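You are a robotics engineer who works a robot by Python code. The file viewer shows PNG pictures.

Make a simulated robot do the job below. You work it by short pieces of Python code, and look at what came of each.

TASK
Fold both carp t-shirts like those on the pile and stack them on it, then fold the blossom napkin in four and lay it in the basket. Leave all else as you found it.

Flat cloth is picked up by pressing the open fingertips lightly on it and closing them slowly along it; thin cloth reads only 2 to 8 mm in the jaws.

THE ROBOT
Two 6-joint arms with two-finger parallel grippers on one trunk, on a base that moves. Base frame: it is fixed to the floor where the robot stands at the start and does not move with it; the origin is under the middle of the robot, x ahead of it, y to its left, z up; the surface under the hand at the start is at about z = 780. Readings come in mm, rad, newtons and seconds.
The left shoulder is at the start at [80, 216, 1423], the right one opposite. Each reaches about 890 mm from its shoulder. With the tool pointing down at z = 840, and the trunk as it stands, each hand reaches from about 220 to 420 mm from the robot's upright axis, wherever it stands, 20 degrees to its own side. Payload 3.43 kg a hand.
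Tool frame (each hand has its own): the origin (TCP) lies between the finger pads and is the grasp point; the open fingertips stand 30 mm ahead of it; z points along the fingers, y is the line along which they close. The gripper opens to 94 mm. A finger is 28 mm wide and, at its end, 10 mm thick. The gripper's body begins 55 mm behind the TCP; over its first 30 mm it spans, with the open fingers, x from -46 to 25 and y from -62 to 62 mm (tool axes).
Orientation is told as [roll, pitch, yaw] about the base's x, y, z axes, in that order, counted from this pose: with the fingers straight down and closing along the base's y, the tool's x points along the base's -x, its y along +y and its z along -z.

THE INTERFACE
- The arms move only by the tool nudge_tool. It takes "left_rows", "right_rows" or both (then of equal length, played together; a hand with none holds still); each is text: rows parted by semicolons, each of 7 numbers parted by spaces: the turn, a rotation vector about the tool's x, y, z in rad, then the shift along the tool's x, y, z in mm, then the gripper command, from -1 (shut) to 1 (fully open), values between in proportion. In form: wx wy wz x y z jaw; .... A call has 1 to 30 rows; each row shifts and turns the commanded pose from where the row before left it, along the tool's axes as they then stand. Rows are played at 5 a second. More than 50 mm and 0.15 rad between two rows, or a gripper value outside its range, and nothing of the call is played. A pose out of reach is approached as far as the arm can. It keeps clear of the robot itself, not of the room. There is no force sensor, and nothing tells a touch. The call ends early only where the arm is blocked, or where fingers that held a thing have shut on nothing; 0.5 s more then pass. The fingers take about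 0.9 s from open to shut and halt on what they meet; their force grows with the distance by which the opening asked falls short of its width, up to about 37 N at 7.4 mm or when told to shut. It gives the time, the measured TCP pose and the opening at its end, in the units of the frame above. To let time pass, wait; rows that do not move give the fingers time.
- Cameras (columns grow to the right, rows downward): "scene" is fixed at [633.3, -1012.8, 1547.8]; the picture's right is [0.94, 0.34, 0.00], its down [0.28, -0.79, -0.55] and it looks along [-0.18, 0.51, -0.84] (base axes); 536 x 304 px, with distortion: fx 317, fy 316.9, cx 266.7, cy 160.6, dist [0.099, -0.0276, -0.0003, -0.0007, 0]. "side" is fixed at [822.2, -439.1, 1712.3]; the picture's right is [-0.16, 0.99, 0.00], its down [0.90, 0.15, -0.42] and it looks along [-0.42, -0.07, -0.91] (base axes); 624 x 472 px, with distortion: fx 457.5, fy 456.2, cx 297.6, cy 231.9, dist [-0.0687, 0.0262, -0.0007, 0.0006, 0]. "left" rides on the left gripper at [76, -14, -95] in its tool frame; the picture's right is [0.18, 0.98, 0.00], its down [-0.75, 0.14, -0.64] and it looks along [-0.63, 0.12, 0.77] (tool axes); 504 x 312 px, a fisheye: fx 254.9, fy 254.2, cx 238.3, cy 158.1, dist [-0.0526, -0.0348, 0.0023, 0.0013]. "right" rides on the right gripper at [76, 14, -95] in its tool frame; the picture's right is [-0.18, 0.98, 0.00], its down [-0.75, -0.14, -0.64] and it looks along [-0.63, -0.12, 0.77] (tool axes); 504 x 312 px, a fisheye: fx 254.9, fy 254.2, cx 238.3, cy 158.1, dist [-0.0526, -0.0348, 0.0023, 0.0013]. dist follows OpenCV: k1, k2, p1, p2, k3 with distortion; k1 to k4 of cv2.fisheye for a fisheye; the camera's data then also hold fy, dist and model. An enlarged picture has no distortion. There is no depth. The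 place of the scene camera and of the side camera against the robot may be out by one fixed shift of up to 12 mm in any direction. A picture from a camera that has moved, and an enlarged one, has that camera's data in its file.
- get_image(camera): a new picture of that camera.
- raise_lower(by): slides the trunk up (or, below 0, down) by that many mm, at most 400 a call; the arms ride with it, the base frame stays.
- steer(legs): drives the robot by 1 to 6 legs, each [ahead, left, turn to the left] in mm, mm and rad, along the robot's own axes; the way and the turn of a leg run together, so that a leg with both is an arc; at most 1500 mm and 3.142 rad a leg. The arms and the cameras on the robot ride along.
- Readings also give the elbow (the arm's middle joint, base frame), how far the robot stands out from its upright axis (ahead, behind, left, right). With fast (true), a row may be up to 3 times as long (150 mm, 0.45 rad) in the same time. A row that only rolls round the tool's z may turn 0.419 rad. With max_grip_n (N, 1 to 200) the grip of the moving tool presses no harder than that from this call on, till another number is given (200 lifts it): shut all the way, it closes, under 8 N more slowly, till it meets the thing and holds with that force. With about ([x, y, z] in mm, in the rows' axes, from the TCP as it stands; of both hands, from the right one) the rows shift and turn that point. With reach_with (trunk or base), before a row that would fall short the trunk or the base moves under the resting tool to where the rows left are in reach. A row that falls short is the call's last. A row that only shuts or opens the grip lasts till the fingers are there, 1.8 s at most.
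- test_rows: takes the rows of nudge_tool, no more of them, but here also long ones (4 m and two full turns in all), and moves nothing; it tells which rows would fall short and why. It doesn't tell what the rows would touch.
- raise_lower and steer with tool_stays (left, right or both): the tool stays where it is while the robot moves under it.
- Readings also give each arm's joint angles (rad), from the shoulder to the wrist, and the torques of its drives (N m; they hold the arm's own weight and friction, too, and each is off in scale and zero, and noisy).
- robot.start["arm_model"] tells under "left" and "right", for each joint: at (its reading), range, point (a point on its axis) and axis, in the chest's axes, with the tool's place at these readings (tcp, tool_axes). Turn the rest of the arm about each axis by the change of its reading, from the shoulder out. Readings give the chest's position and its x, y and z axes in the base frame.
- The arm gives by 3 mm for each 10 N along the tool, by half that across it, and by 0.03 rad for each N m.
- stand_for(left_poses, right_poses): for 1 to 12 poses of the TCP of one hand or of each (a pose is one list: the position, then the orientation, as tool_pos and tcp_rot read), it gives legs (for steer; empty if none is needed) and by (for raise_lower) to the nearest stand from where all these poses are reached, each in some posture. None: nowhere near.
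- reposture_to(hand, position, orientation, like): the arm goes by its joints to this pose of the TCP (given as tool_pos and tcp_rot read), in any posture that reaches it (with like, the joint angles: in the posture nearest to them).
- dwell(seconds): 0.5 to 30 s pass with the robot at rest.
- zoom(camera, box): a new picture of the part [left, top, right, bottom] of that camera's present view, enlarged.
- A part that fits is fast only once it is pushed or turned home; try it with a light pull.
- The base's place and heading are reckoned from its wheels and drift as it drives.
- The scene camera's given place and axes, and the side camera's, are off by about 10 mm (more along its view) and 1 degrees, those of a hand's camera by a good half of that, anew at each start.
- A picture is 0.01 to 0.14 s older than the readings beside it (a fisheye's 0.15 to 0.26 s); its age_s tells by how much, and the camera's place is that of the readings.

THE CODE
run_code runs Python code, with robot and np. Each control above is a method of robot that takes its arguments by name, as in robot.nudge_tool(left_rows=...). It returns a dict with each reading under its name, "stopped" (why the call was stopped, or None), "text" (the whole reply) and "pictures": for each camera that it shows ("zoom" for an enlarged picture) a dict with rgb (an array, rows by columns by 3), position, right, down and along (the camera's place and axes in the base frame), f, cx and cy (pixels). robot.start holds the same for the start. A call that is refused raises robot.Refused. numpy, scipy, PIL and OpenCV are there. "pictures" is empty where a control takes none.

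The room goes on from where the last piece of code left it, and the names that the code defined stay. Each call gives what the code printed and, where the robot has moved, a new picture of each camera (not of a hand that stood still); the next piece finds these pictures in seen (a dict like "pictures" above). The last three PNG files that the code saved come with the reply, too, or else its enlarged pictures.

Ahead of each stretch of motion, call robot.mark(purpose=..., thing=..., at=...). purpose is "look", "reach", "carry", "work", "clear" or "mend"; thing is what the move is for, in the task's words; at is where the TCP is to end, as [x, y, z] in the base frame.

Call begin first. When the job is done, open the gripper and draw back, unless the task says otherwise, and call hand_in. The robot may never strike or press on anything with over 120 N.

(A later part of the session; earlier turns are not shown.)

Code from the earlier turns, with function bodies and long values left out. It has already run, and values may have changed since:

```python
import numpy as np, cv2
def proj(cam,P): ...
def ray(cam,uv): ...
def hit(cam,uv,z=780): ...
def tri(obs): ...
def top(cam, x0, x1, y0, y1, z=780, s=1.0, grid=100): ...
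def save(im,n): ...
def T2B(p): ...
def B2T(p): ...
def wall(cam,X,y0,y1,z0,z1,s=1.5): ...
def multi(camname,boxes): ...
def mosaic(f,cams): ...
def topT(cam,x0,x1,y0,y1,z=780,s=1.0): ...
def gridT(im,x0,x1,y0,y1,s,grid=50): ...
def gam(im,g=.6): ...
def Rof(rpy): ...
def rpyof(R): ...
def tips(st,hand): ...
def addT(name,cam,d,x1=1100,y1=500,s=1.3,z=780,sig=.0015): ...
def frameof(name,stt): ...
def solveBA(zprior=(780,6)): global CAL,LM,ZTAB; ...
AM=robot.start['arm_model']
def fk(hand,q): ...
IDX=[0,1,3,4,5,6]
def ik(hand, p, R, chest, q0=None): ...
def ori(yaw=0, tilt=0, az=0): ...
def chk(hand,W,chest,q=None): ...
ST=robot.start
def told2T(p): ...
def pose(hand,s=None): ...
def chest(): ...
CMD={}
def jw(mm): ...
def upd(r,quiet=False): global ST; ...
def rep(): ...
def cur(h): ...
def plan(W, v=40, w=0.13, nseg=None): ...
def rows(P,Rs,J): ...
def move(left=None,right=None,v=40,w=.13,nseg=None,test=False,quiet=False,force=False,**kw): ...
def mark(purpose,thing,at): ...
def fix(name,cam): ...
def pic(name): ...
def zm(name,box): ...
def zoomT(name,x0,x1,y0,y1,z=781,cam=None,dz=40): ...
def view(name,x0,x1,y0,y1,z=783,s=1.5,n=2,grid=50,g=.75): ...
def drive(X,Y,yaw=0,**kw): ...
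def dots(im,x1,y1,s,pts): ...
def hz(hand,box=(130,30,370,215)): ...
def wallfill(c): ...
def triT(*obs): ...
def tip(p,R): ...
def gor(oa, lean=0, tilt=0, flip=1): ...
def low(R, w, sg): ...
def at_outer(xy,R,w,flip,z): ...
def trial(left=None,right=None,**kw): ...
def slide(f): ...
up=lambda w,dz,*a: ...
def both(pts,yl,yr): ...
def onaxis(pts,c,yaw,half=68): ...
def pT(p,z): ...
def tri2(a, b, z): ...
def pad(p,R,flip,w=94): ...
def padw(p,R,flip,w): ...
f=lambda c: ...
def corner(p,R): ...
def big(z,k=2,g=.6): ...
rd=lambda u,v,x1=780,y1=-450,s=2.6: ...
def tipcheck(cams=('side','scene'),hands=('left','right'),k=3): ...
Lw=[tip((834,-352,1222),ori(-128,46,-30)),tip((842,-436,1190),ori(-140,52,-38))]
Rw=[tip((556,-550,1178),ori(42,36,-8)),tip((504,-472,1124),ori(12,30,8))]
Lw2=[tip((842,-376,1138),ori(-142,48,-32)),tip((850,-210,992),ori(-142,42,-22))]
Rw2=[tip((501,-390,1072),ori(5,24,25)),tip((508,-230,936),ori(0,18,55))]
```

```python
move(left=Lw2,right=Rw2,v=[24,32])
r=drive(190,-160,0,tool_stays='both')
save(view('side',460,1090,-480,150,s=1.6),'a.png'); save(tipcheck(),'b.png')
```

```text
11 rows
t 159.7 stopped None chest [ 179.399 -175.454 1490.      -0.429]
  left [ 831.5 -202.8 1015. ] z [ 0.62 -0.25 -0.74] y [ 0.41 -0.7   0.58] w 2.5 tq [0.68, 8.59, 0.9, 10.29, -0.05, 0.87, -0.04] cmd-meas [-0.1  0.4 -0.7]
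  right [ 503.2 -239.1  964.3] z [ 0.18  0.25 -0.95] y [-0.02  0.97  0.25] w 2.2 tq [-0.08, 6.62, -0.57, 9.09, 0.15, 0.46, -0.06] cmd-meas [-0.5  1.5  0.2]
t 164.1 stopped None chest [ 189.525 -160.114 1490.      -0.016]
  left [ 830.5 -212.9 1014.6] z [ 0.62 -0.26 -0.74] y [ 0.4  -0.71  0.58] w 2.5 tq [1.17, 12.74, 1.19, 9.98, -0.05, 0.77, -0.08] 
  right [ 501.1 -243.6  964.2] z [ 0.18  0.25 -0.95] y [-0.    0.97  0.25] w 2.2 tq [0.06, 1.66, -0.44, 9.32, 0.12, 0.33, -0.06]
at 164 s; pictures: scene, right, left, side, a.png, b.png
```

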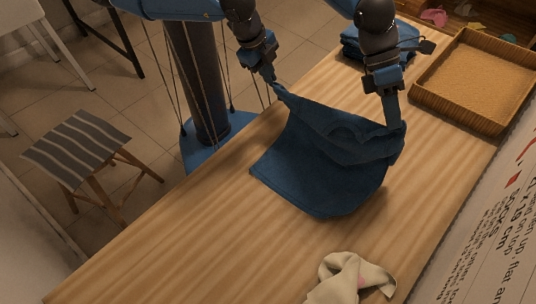

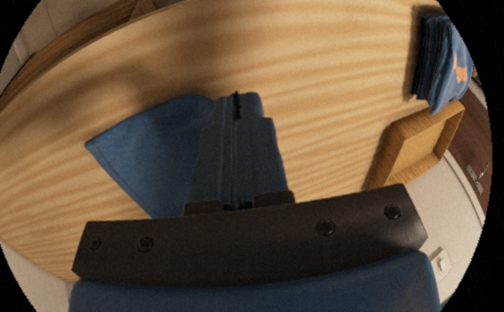

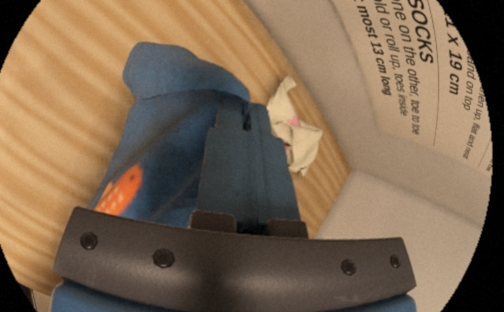

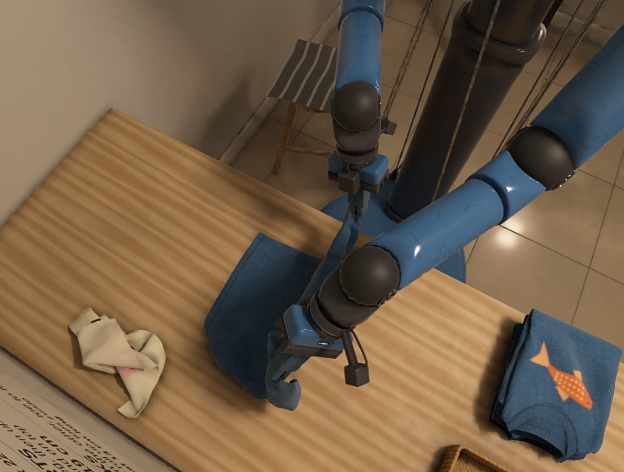

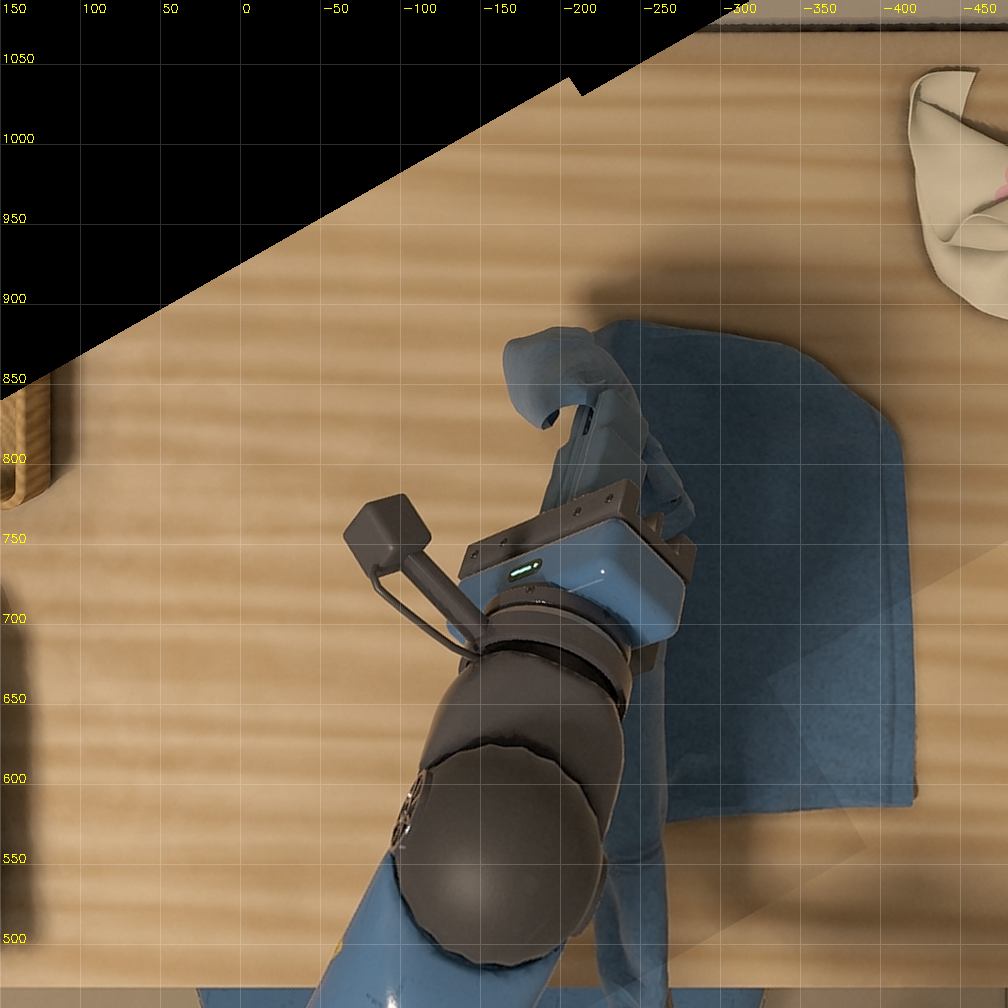

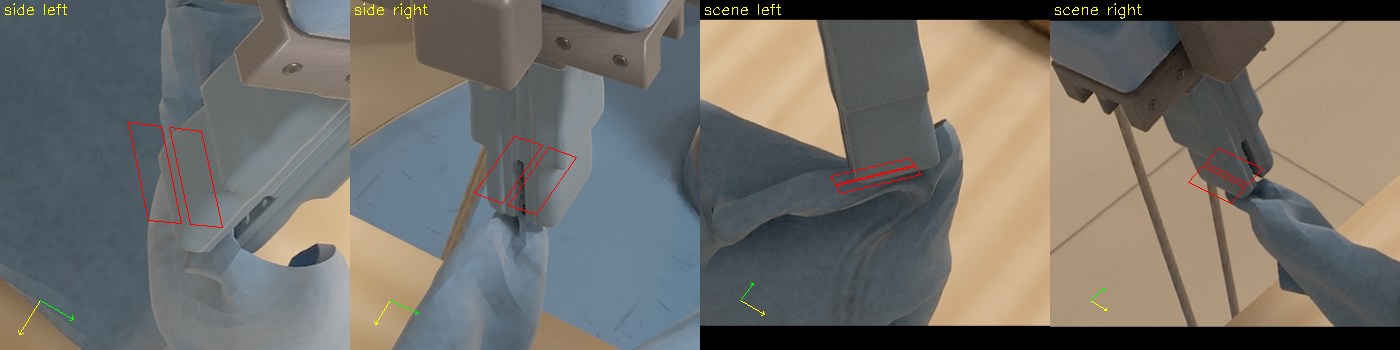

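```python
DYAW=0; OFF=np.array([1.,-3.5,0]); CMD.clear()
Lw=[tip((852,-320,1105),ori(-172,46,-25)),tip((852,-425,1200),ori(-200,52,-30))]
Rw=[tip((512,-340,1040),ori(0,22,35)),tip((514,-445,1132),ori(0,30,12))]
Lw2=[tip((852,-365,1140),ori(-198,48,-28)),tip((854,-205,990),ori(-190,42,-22)),tip((856,-60,850),ori(-175,34,-12)),tip((858,0,797),ori(-168,32,-10))]
Rw2=[tip((512,-378,1074),ori(0,24,25)),tip((512,-225,934),ori(0,18,45)),tip((514,-112,826),ori(0,16,60)),tip((516,-68,795),ori(0,16,65))]
print([np.linalg.norm(a[0]+30*a[1][:,2]-b[0]-30*b[1][:,2]).round() for a,b in zip(Lw+Lw2,Rw+Rw2)])
chk('left',Lw+Lw2,chest(),ST['left_joint angles']); chk('right',Rw+Rw2,chest(),ST['right_joint angles'])
trial(Lw+Lw2,Rw+Rw2)
```

```text
[np.float64(347.0), np.float64(345.0), np.float64(347.0), np.float64(347.0), np.float64(347.0), np.float64(349.0)]
left [ 832. -311. 1126.] err 0.0 [-0.62  0.52  1.39 -0.15 -1.13 -2.38] elbow [ 445.  -68. 1195.]
left [ 832. -413. 1218.] err 0.0 [-0.75  0.73  1.28 -0.19 -1.12 -2.74] elbow [ 469. -126. 1244.]
left [ 832. -355. 1160.] err 0.0 [-0.67  0.6   1.35 -0.15 -1.13 -2.78] elbow [ 456.  -91. 1213.]
left [ 835. -197. 1012.] err 0.0 [-0.43  0.36  1.33 -0.04 -0.96 -2.87] elbow [ 418.  -12. 1164.]
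left [840. -57. 875.] err 0.0 [-0.19  0.38  0.91  0.01 -0.7  -2.87] elbow [ 438.   24. 1168.]
left [842.   3. 822.] err 0.0 [-0.07  0.53  0.47  0.12 -0.45 -2.95] elbow [ 487.   40. 1197.]
right [ 503. -346. 1068.] err 0.0 [ 0.09 -0.47  2.5   0.25 -1.73 -0.01] elbow [ 140. -363. 1151.]
right [ 499. -448. 1158.] err 38.7 [ 0.71 -0.27  2.57  0.52 -2.01 -0.44] elbow [ 226. -337. 1131.]
right [ 501. -383. 1101.] err 9.2 [ 0.29 -0.44  2.57  0.29 -1.81 -0.18] elbow [ 156. -341. 1146.]
right [ 505. -232.  963.] err 0.0 [-0.48 -0.4   2.13  0.09 -1.44  0.48] elbow [ 178. -424. 1142.]
right [ 510. -119.  855.] err 0.0 [-0.78 -0.14  1.6   0.08 -1.18  0.76] elbow [ 260. -386. 1126.]
right [513. -75. 824.] err 0.0 [-0.85 -0.02  1.37  0.09 -1.08  0.82] elbow [ 290. -354. 1127.]
right hand would fall short: row 2, 3 (row 2: joint 3 at its end (1 is at the shoulder); short by 103.0 mm and 0.157 rad; another posture of the arm reaches the last pose; with reach_with the robot looks for a place from which the rows are in reach)
at 164 s; pictures: scene, side
```

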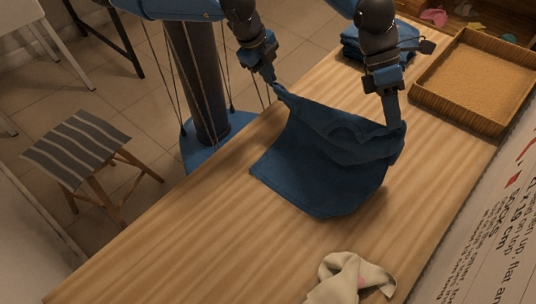

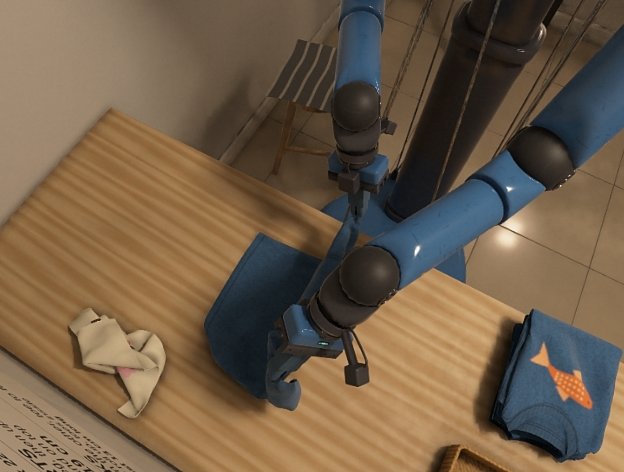

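```python
Lw=[tip((875,-305,1105),ori(-172,46,-25)),tip((900,-390,1200),ori(-200,52,-28))]
Rw=[tip((535,-322,1040),ori(0,22,25)),tip((561,-400,1130),ori(0,29,5))]
chk('left',Lw,chest(),ST['left_joint angles']); chk('right',Rw,chest(),ST['right_joint angles'])
mark('mend','second carp t-shirt',Lw[-1][0])
move(left=Lw,right=Rw,v=32)
save(big(zm('scene',[180,0,480,240]),2,.7),'a.png')
```

```text
left [ 855. -296. 1126.] err 0.0 [-0.57  0.56  1.34 -0.11 -1.1  -2.42] elbow [ 459.  -64. 1202.]
left [ 879. -379. 1218.] err 0.0 [-0.66  0.78  1.19 -0.15 -1.07 -2.82] elbow [ 493. -115. 1257.]
right [ 525. -327. 1068.] err 0.0 [-0.09 -0.42  2.47  0.13 -1.69  0.12] elbow [ 158. -385. 1144.]
right [ 547. -401. 1156.] err 27.8 [ 0.22 -0.22  2.57  0.17 -1.92 -0.13] elbow [ 230. -366. 1128.]
TEST 9 rows: right hand would fall short: row 7, 8, 9 (row 7: joint 3 at its end (1 is at the shoulder); short by 9.0 mm and 0.017 rad; no clear posture reaches the last pose from here; it does with the base 0.0 mm ahead and 100.0 to the left; with reach_with the robot looks for a place from which the rows are in reach)
Traceback (most recent call last):
  File "code75", line 6, in <module>
    move(left=Lw,right=Rw,v=32)
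    ~~~~^^^^^^^^^^^^^^^^^^^^^^^
  File "code10", line 59, in move
    raise RuntimeError('not in reach')
RuntimeError: not in reach
at 164 s; pictures: scene, side
```

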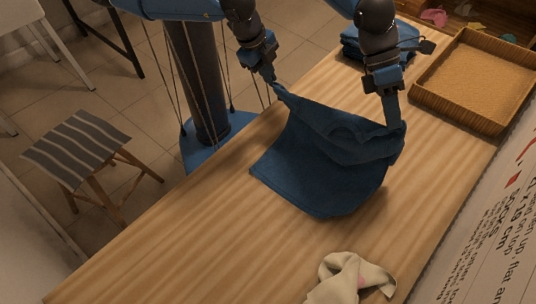

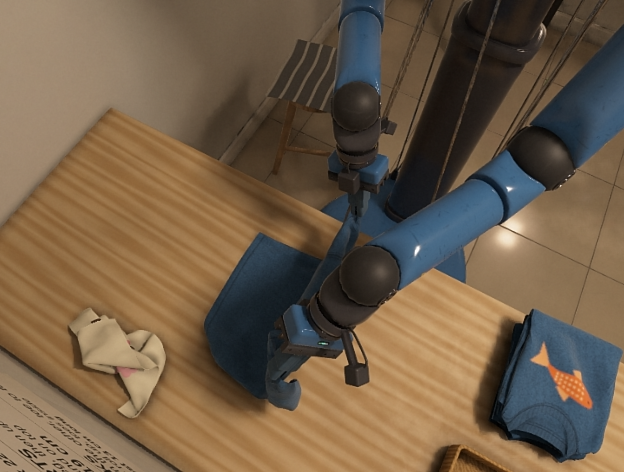

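```python
def margin(h,w,ch=None):
    q,e,pts=ik(h,w[0],w[1],ch or chest(),ST[h+'_joint angles']); rg=np.array(AM[h]['range'])[IDX]
    return (min((q[IDX]-rg[:,0]).min(),(rg[:,1]-q[IDX]).min()) if e<.5 else -e/100),q
def besttilt(h,p,yaw,tilts=range(10,50,4),azs=(-20,0,20),ch=None):
    return sorted([(round(margin(h,tip(p,ori(yaw,t,a)),ch)[0],3),t,a) for t in tilts for a in azs])[::-1][:3]
for p in((575,-400,1120),(595,-400,1120),(610,-400,1125)): print(p,besttilt('right',p,0))
```

```text
(575, -400, 1120) [(np.float64(0.001), 26, 20), (np.float64(-0.015), 46, 20), (np.float64(-0.033), 22, 0)]
(595, -400, 1120) [(np.float64(0.036), 30, 20), (np.float64(0.032), 26, -20), (np.float64(0.031), 46, 20)]
(610, -400, 1125) [(np.float64(0.064), 30, 20), (np.float64(0.051), 34, 20), (np.float64(0.05), 46, 20)]
at 164 s; pictures: none, as the robot has not moved
```

```python
Lw=[tip((895,-290,1100),ori(-172,46,-25)),tip((936,-362,1195),ori(-200,52,-26))]
Rw=[tip((555,-315,1035),ori(0,23,28)),tip((598,-385,1122),ori(0,30,20))]
move(left=Lw,right=Rw,v=32)
save(big(zm('scene',[180,0,500,260]),2,.7),'a.png')
```

```text
9 rows
t 166.6 stopped None chest [ 191.421 -159.333 1490.      -0.001]
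  left [ 914.4 -351.8 1214.3] z [ 0.71 -0.35 -0.61] y [-0.38 -0.92  0.08] w 2.5 tq [1.22, 17.15, 1.0, 10.19, -0.13, 0.99, -0.02] cmd-meas [ 0.4  0.2 -0.8]
  right [ 583.7 -390.5 1148.5] z [ 0.47  0.17 -0.87] y [-0.05  0.98  0.17] w 2.2 tq [-0.75, 3.19, -0.7, 7.55, 0.02, 0.94, 0.05] cmd-meas [ 0.2  0.4 -0.5]
at 167 s; pictures: scene, right, left, side, a.png
```

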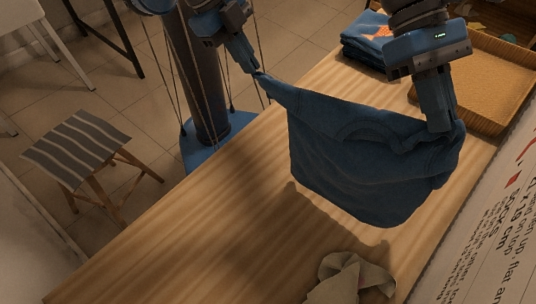

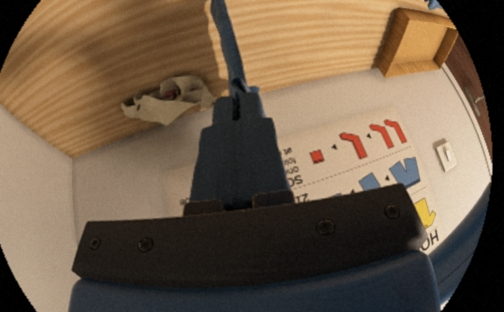

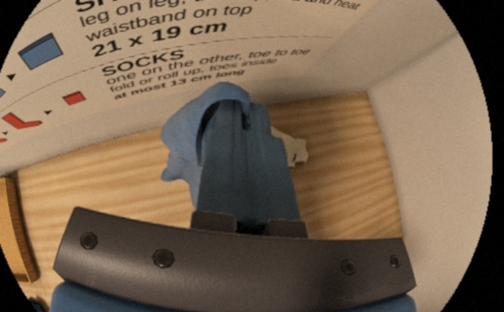

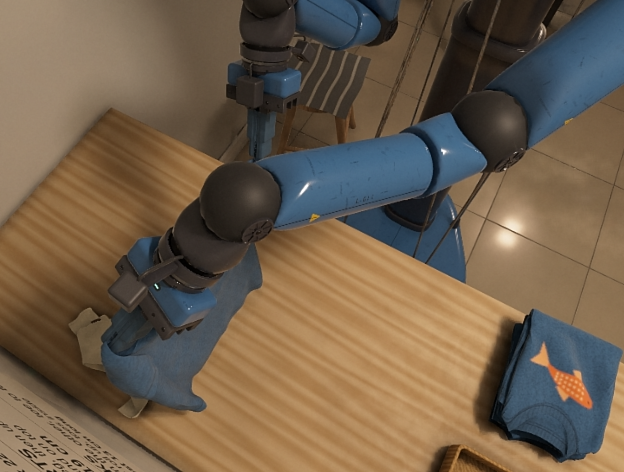

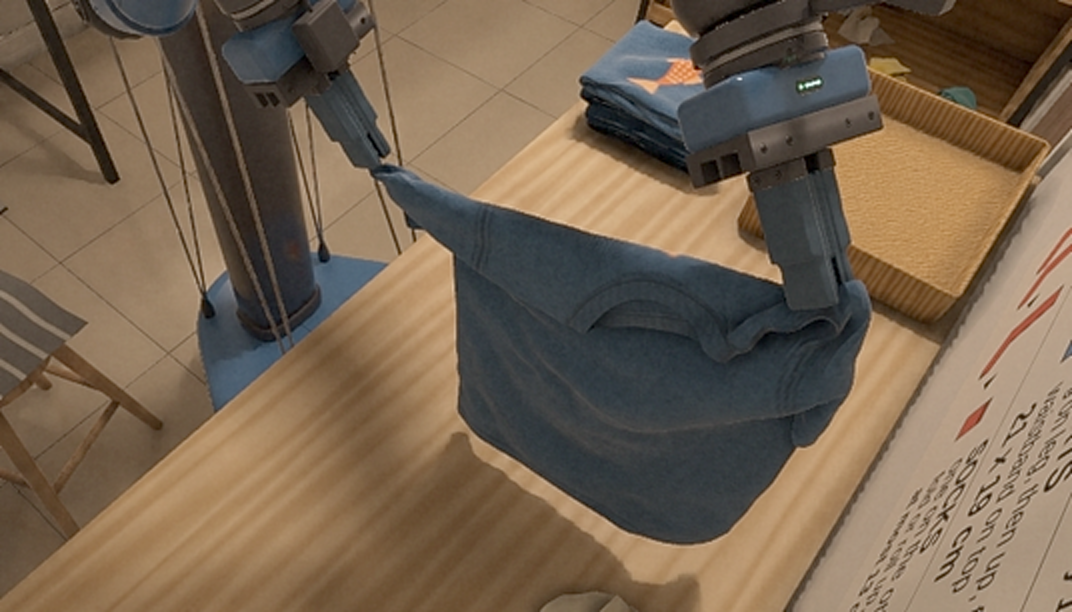

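```python
Lw=[tip((942,-362,1138),ori(-190,50,-26)),tip((922,-305,1072),ori(-182,46,-24)),tip((905,-195,975),ori(-175,42,-20))]
Rw=[tip((597,-385,1118),ori(0,30,20)),tip((577,-330,1048),ori(0,23,28)),tip((562,-228,932),ori(0,18,45))]
mark('work','second carp t-shirt',(842,3,822))
move(left=Lw,right=Rw,v=[16,22,30])
save(view('side',460,1090,-480,150,s=1.5),'a.png'); save(view('scene',460,1090,-480,150,s=1.5),'b.png')
```

```text
15 rows
t 172.2 stopped None chest [ 191.371 -159.777 1490.      -0.001]
  left [ 886.1 -188.5  997. ] z [ 0.63 -0.23 -0.74] y [-0.02 -0.96  0.28] w 2.5 tq [0.54, 14.27, 1.15, 10.12, -0.13, 0.79, 0.07] cmd-meas [-0.   0.4  0.3]
  right [ 555.2 -234.6  960.5] z [ 0.22  0.22 -0.95] y [-0.02  0.98  0.22] w 2.2 tq [0.04, 2.8, -0.67, 9.83, 0.09, 0.48, -0.09] cmd-meas [0.3 0.  0. ]
at 174 s; pictures: scene, right, left, side, a.png, b.png
```

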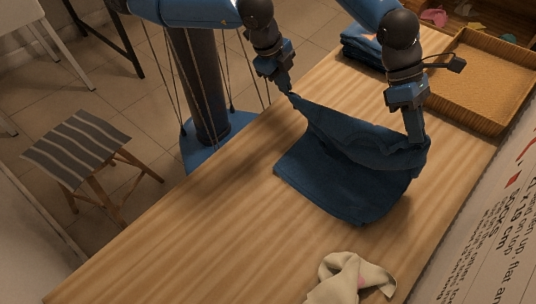

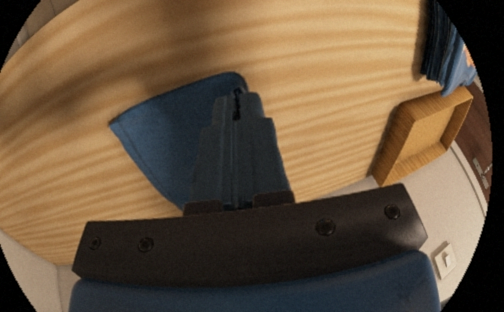

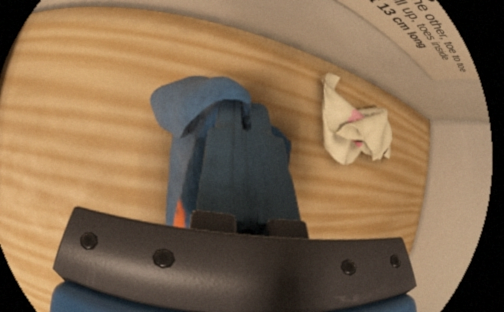

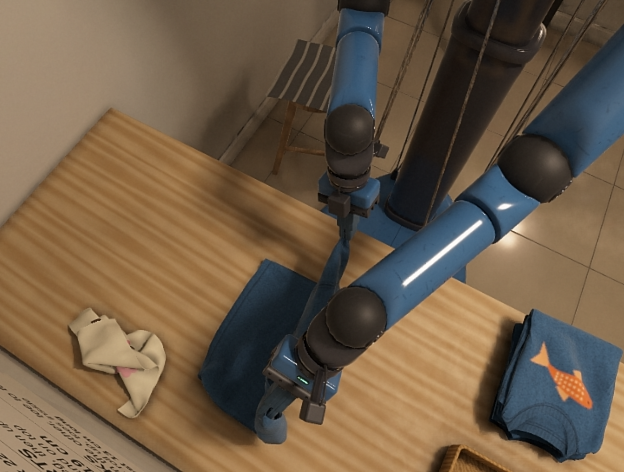

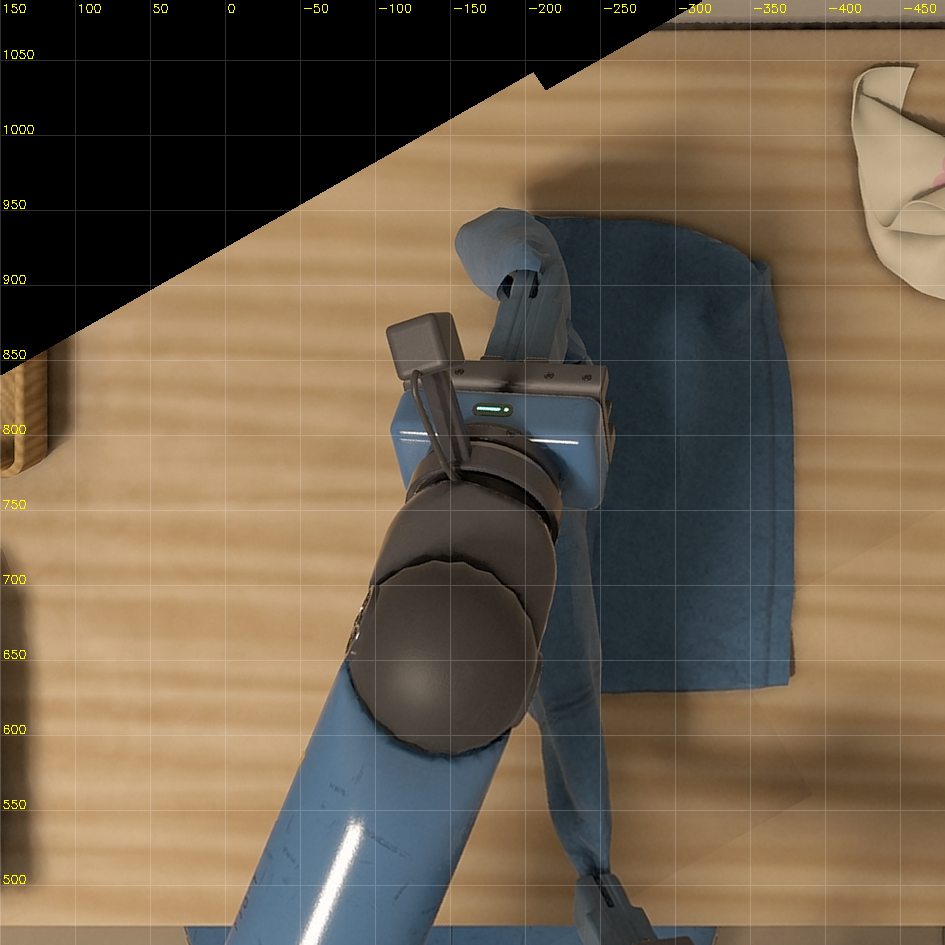

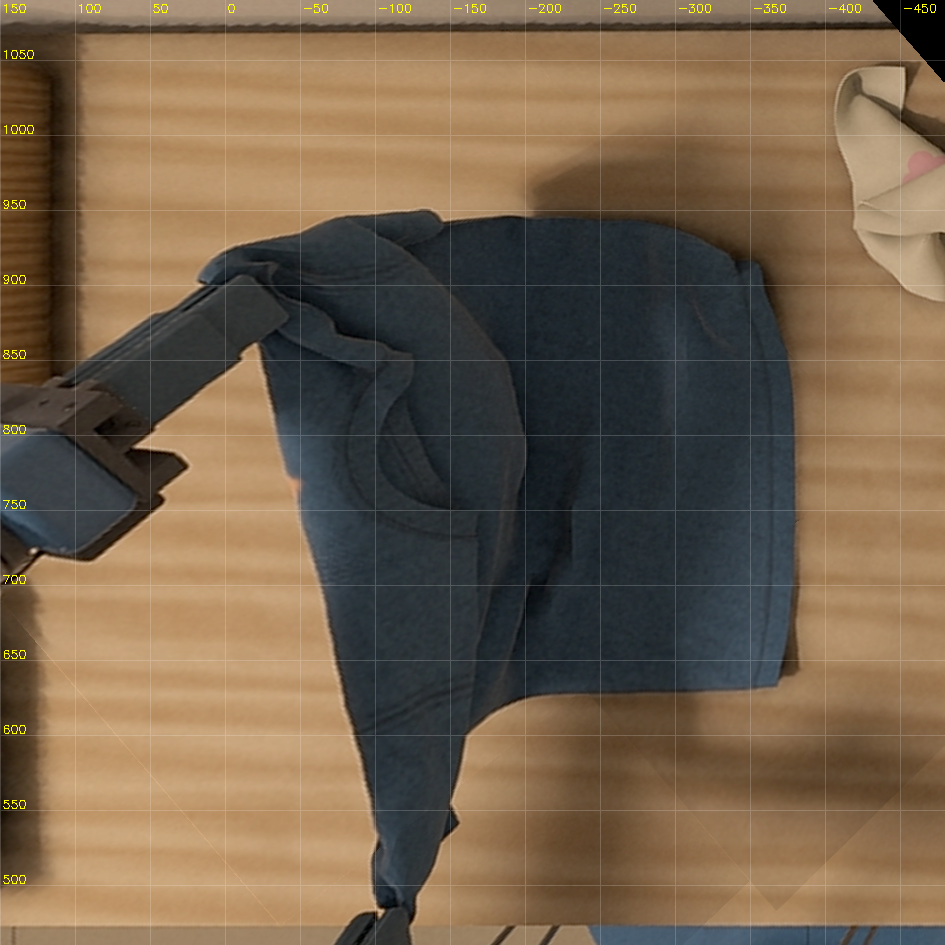

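```python
r=robot.raise_lower(by=-60); CMD.clear(); upd(r,True)
Lw=[tip((884,-75,870),ori(-172,34,-12)),tip((866,-8,812),ori(-168,30,-10)),tip((860,12,800),ori(-168,30,-10))]
Rw=[tip((540,-115,835),ori(0,16,60)),tip((523,-60,800),ori(0,16,65)),tip((517,-45,793),ori(0,16,65))]
move(left=Lw,right=Rw,v=[32,26,14])
save(view('side',460,1090,-480,150,s=1.6),'a.png'); save(view('scene',460,1090,-480,150,s=1.6),'b.png')
```

```text
10 rows
t 177.8 stopped None chest [ 191.13  -159.12  1429.6     -0.001]
  left [844.7  14.8 826. ] z [ 0.49 -0.08 -0.87] y [ 0.16 -0.97  0.18] w 2.5 tq [0.71, 11.51, 1.07, 8.87, -0.11, 0.48, 0.02] cmd-meas [ 0.6 -0.2 -0. ]
  right [512.6 -52.7 821.9] z [ 0.11  0.25 -0.96] y [-0.02  0.97  0.25] w 2.2 tq [-0.24, 6.65, -0.71, 9.22, 0.08, 0.53, -0.05] cmd-meas [ 0.9  0.2 -0.1]
at 178 s; pictures: scene, right, left, side, a.png, b.png
```

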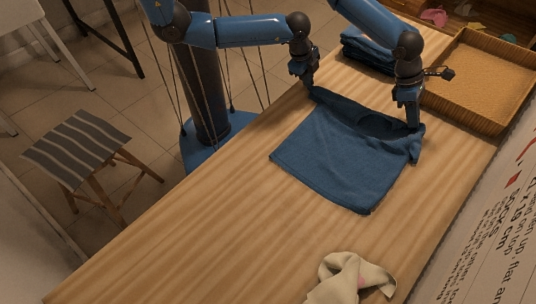

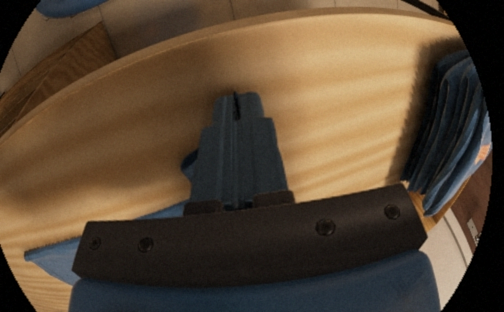

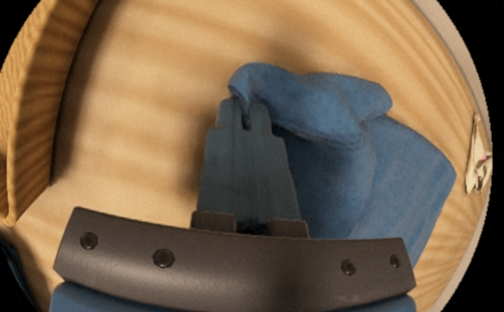

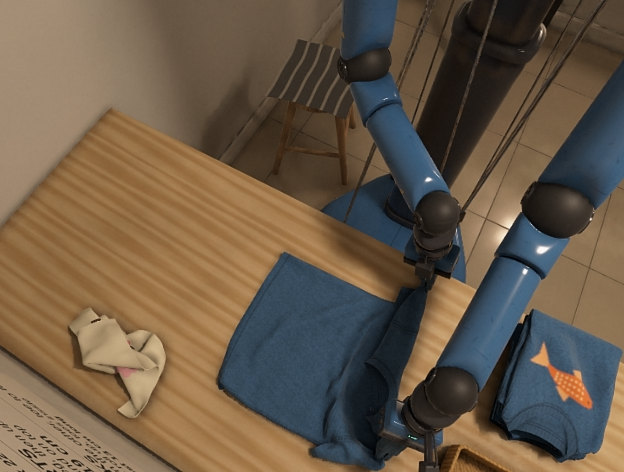

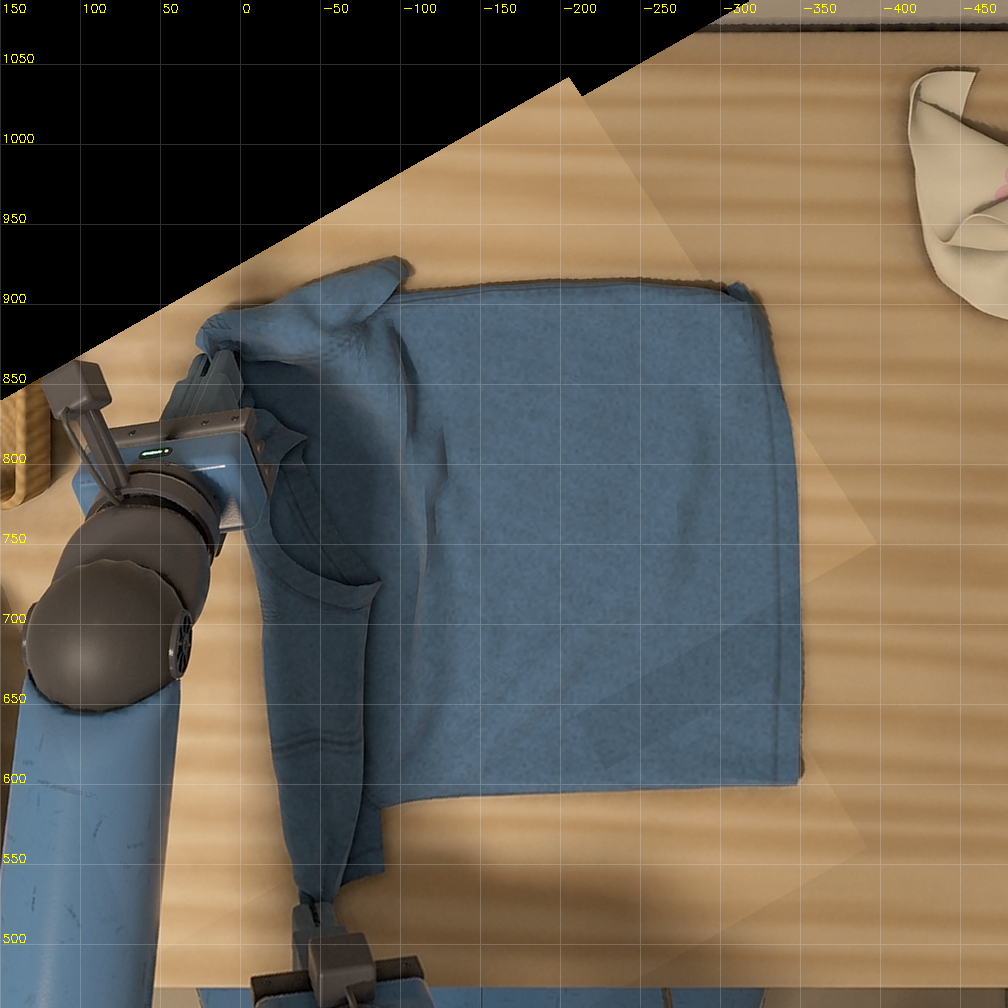

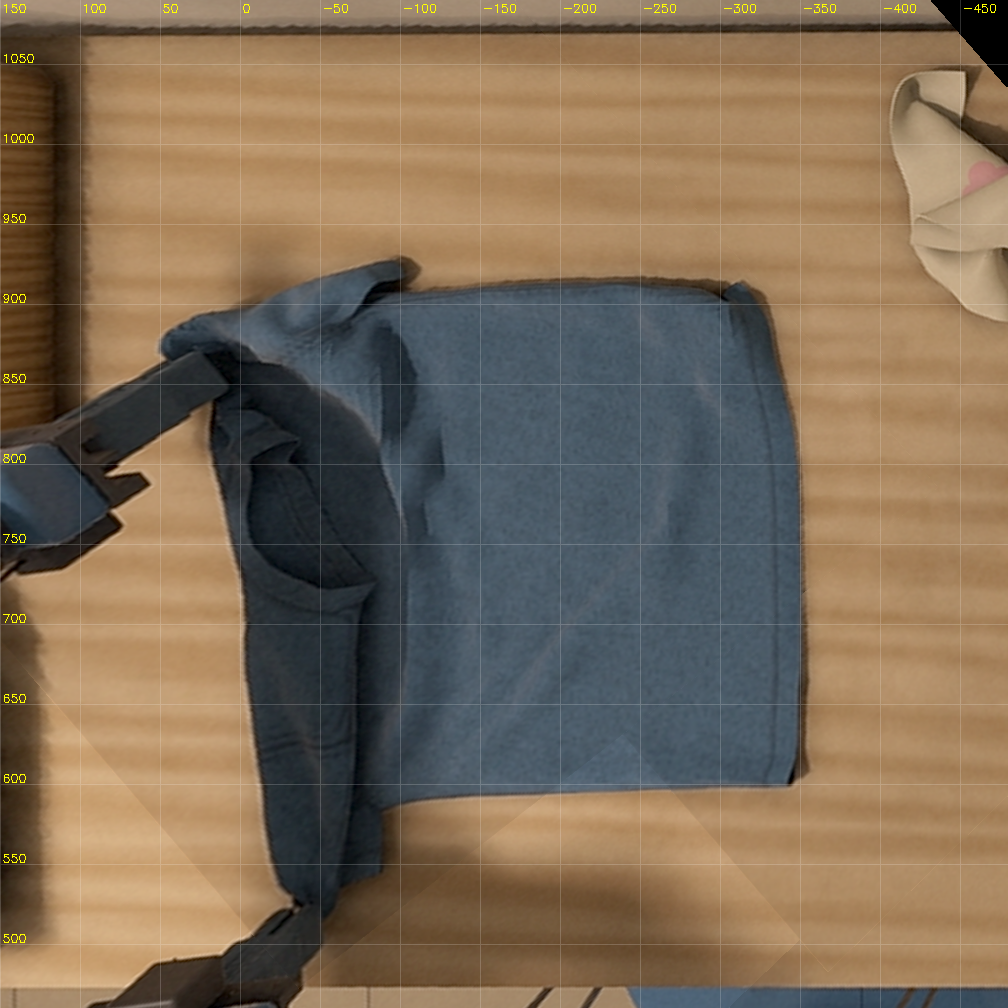

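```python
mark('clear','second carp t-shirt',(800,60,920))
move(left=[(None,None,26),tip((858,25,835),ori(-168,30,-10))+(30,),tip((800,60,905),ori(-172,26,-10))+(36,)],
     right=[(None,None,22),tip((508,-45,825),ori(0,16,60))+(26,),tip((560,-110,880),ori(0,18,40))+(36,)],nseg=[1,2,4])
save(np.hstack([view(n,490,960,-150,80,s=2.6,n=2,grid=20,z=787,g=.6) for n in('side','scene')]),'a.png')
```

```text
TEST 7 rows: left hand would fall short: row 7 (row 7: joint 6 at its end (1 is at the shoulder); short by 20.0 mm and 0.017 rad; the last pose is in reach with the trunk moved by -150.0 mm; with reach_with the robot looks for a place from which the rows are in reach)
Traceback (most recent call last):
  File "code80", line 3, in <module>
    move(left=[(None,None,26),tip((858,25,835),ori(-168,30,-10))+(30,),tip((800,60,905),ori(-172,26,-10))+(36,)],
    ~~~~^^^^^^^^^^^^^^^^^^^^^^^^^^^^^^^^^^^^^^^^^^^^^^^^^^^^^^^^^^^^^^^^^^^^^^^^^^^^^^^^^^^^^^^^^^^^^^^^^^^^^^^^^
  File "code10", line 59, in move
    raise RuntimeError('not in reach')
RuntimeError: not in reach
at 178 s; pictures: scene, side
```

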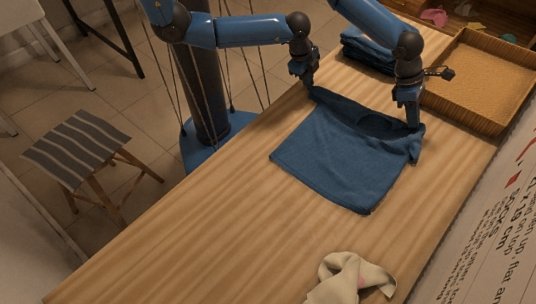

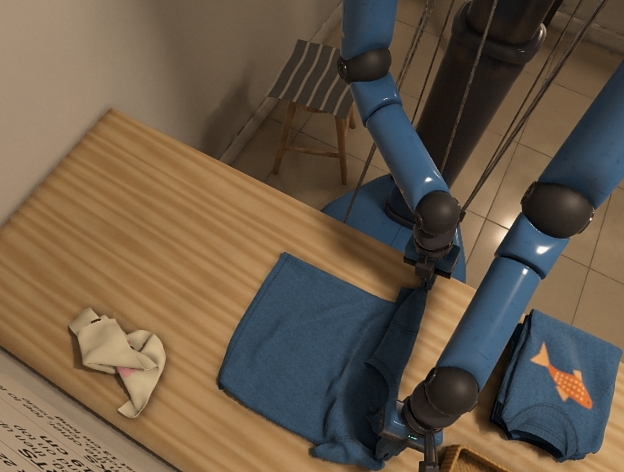

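```python
move(left=[(None,None,26),tip((858,25,835),ori(-164,30,-10))+(30,),tip((800,70,915),ori(-125,26,-15))+(36,)],
     right=[(None,None,22),tip((508,-45,825),ori(0,16,60))+(26,),tip((560,-130,880),ori(0,18,40))+(36,)],nseg=[1,2,5])
save(np.hstack([view(n,490,960,-150,80,s=2.6,n=2,grid=20,z=787,g=.6) for n in('side','scene')]),'a.png')
save(big(zoomT('left',780,950,-130,40),2,.6),'b.png')
```

```text
8 rows
t 185.0 stopped None chest [ 191.609 -159.264 1429.6     -0.001]
  left [786.3  73.  941.8] z [ 0.42 -0.11 -0.9 ] y [ 0.73 -0.55  0.41] w 36.6 tq [0.14, 10.41, 0.94, 9.28, 0.08, 0.5, -0.03] cmd-meas [1.  0.4 0.2]
  right [ 553.  -135.9  908.4] z [ 0.23  0.2  -0.95] y [-0.03  0.98  0.2 ] w 36.3 tq [-0.89, 5.57, -0.62, 9.29, -0.15, 0.54, -0.01] cmd-meas [-0.1 -0.1  0.1]
at 185 s; pictures: scene, right, left, side, a.png, b.png
```

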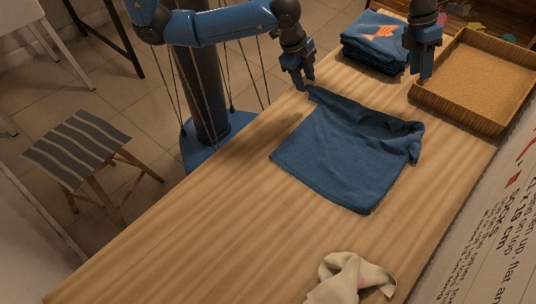

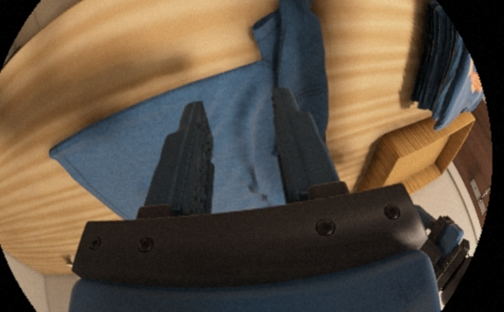

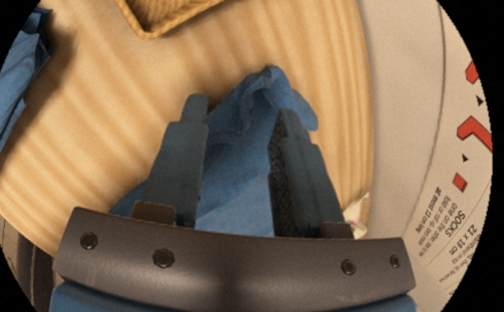

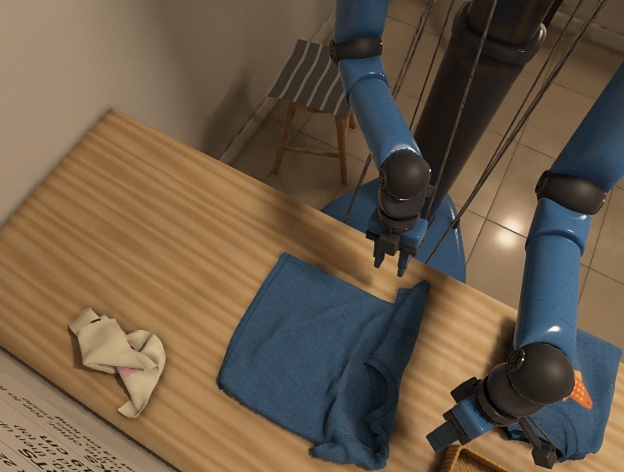

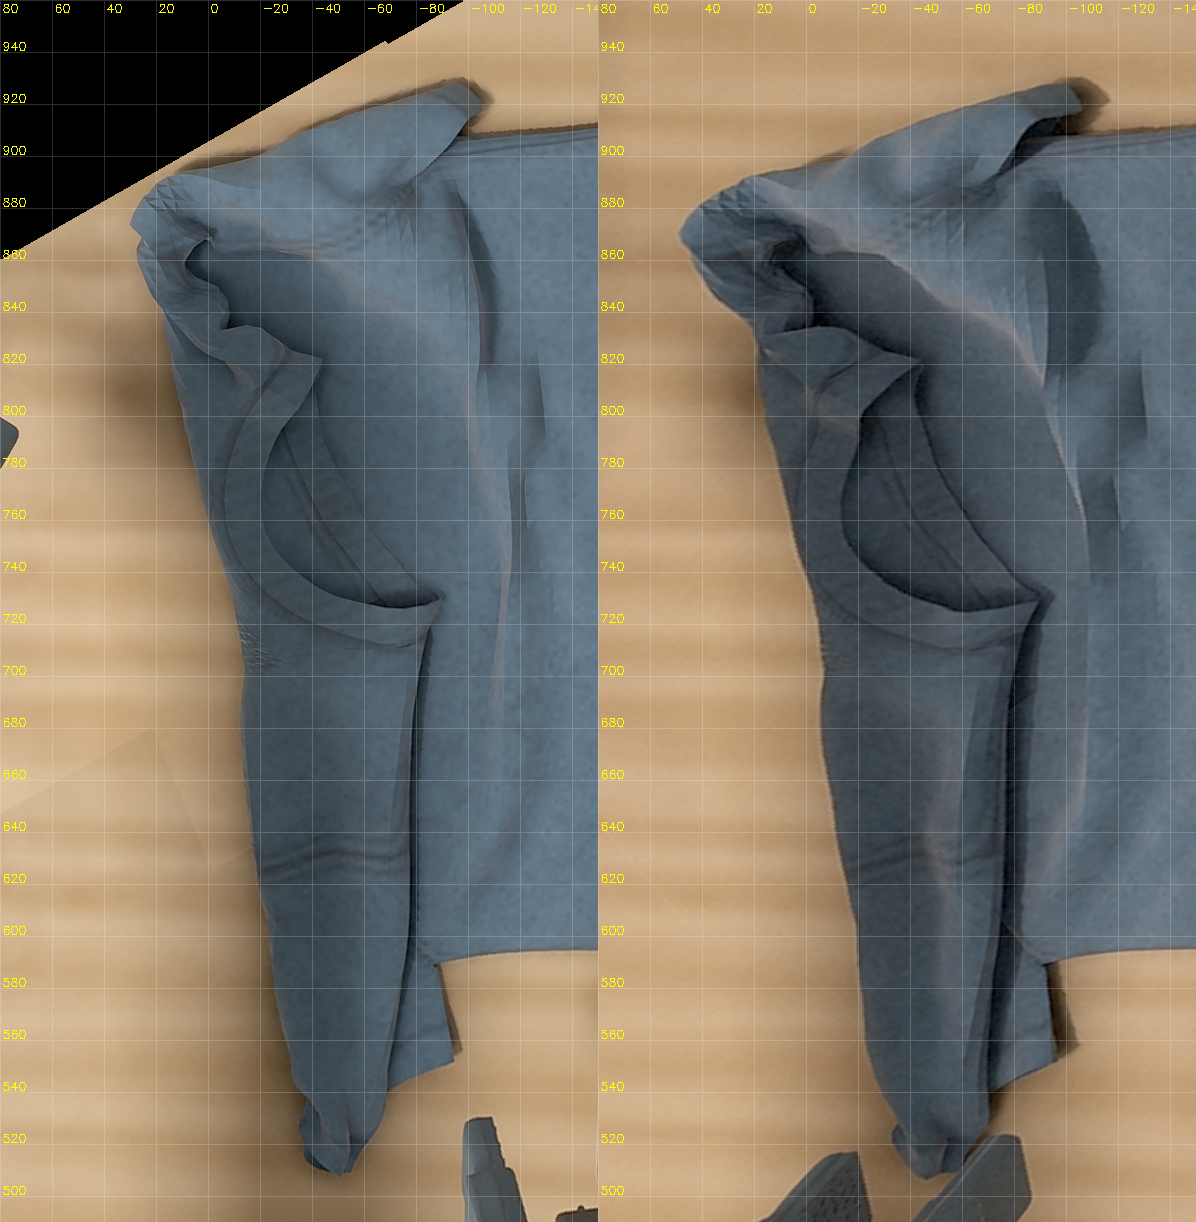

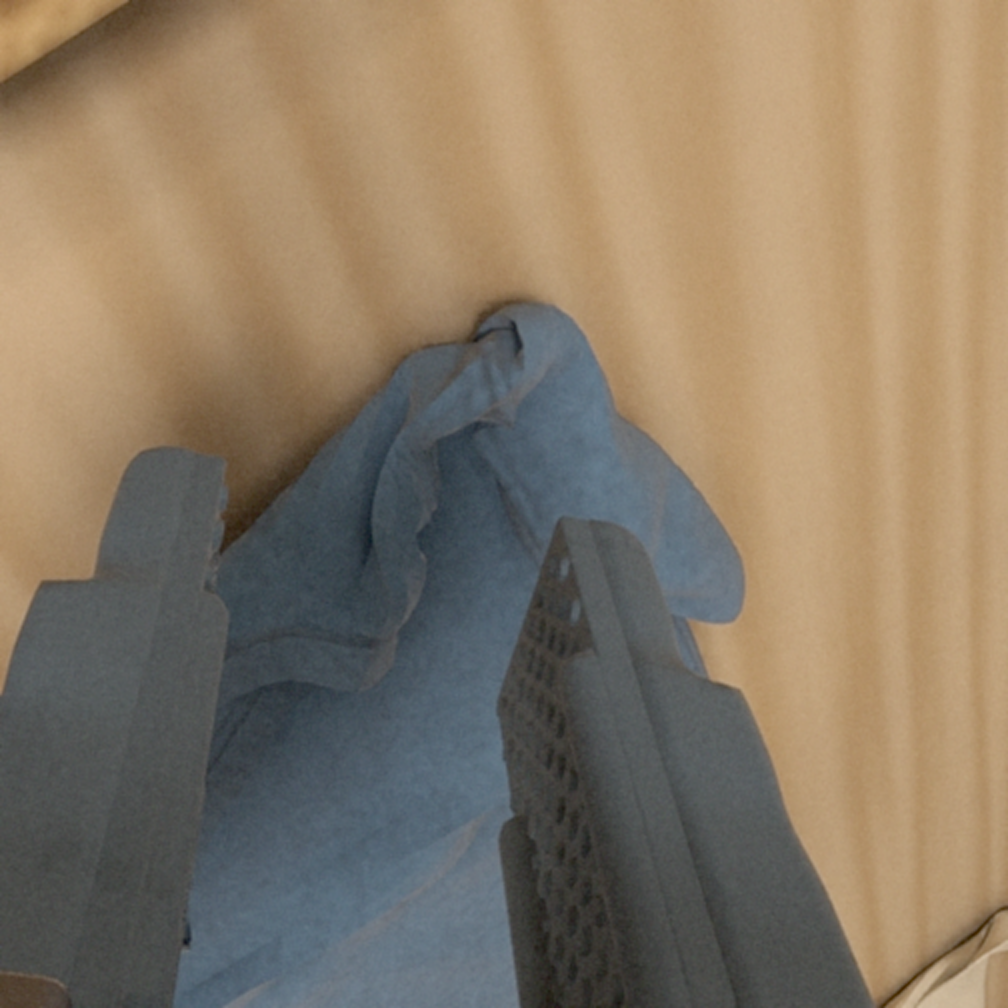

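```python
RF=ori(-3)
mark('reach','second carp t-shirt',(692,-70,818))
move(left=[((730,-20,900),ori(-60,10,-15),34),((692,-70,845),RF,34)],right=[((580,-250,890),ori(45,10,30),32),((612,-331,850),ori(90,0),30)],v=35,w=.148)
save(np.hstack([view('left',620,760,-140,0,s=4,n=1,grid=20,z=790,g=.6),view('right',540,680,-400,-260,s=4,n=1,grid=20,z=784,g=.6)]),'a.png')
```

```text
15 rows
t 188.4 stopped None chest [ 191.806 -159.511 1429.6     -0.001]
  left [691.5 -70.5 843.5] z [-0.    0.01 -1.  ] y [0.05 1.   0.  ] w 33.5 tq [1.03, 10.15, 1.13, 9.27, 0.09, 0.03, -0.02] cmd-meas [0.5 0.5 1.5]
  right [ 612.1 -331.8  850.2] z [-0.  0. -1.] y [-1. -0.  0.] w 30.4 tq [-0.72, 6.33, -0.44, 9.1, -0.15, 0.14, 0.01] cmd-meas [-0.1  0.8 -0.2]
at 188 s; pictures: scene, right, left, side, a.png
```

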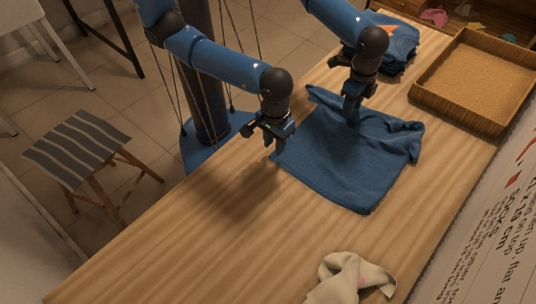

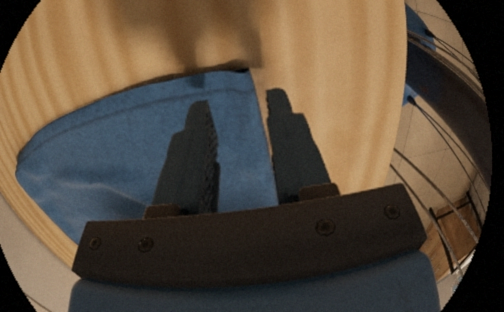

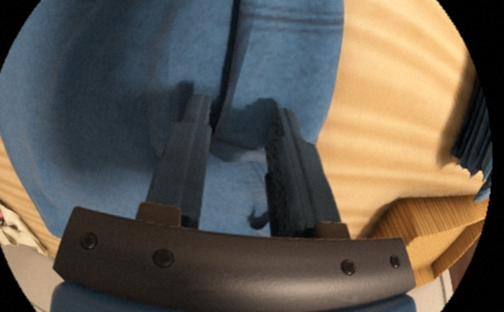

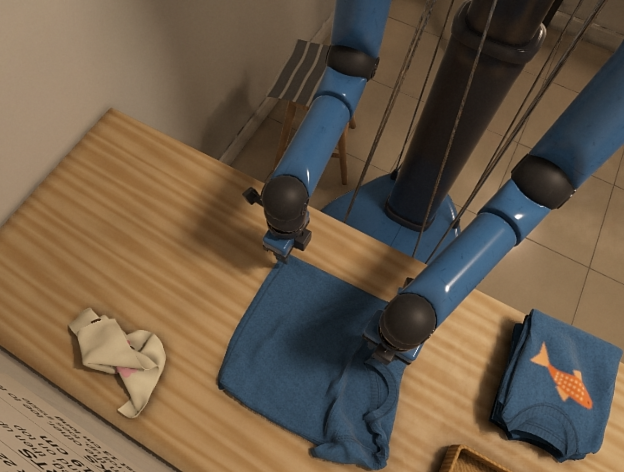

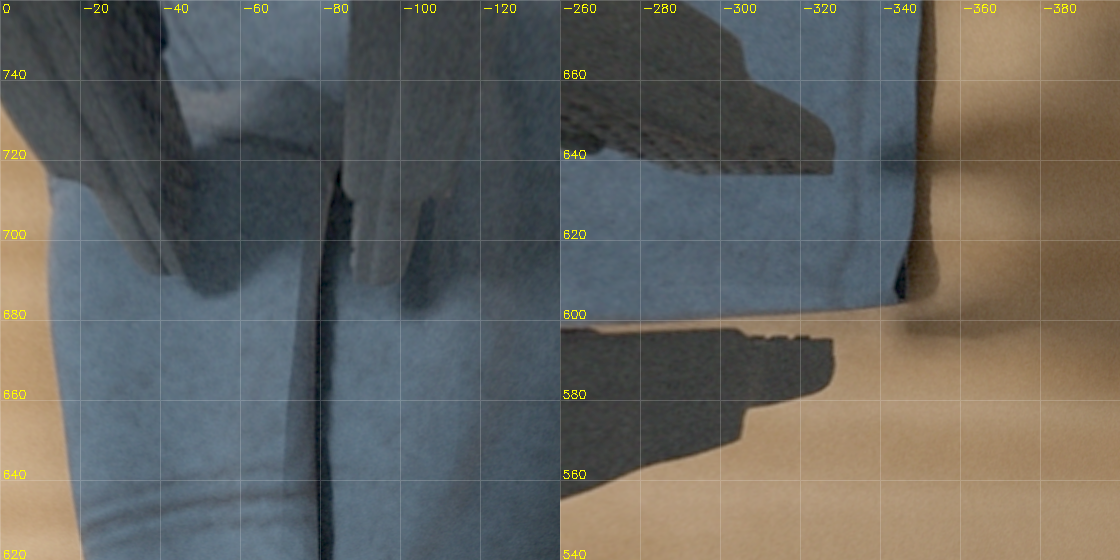

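```python
import time
a=view('side',460,1090,-420,200,s=1.5); save(a,'a.png')
b=view('scene',460,1090,-420,200,s=1.5); save(b,'b.png')
save(np.hstack([big(pic('left')),big(pic('right'))]),'c.png')
rep()
```

```text
t 188.4 stopped None chest [ 191.806 -159.511 1429.6     -0.001]
  left [691.5 -70.5 843.5] z [-0.    0.01 -1.  ] y [0.05 1.   0.  ] w 33.5 tq [1.03, 10.15, 1.13, 9.27, 0.09, 0.03, -0.02] cmd-meas [0.5 0.5 1.5]
  right [ 612.1 -331.8  850.2] z [-0.  0. -1.] y [-1. -0.  0.] w 30.4 tq [-0.72, 6.33, -0.44, 9.1, -0.15, 0.14, 0.01] cmd-meas [-0.1  0.8 -0.2]
at 188 s; pictures: a.png, b.png
```

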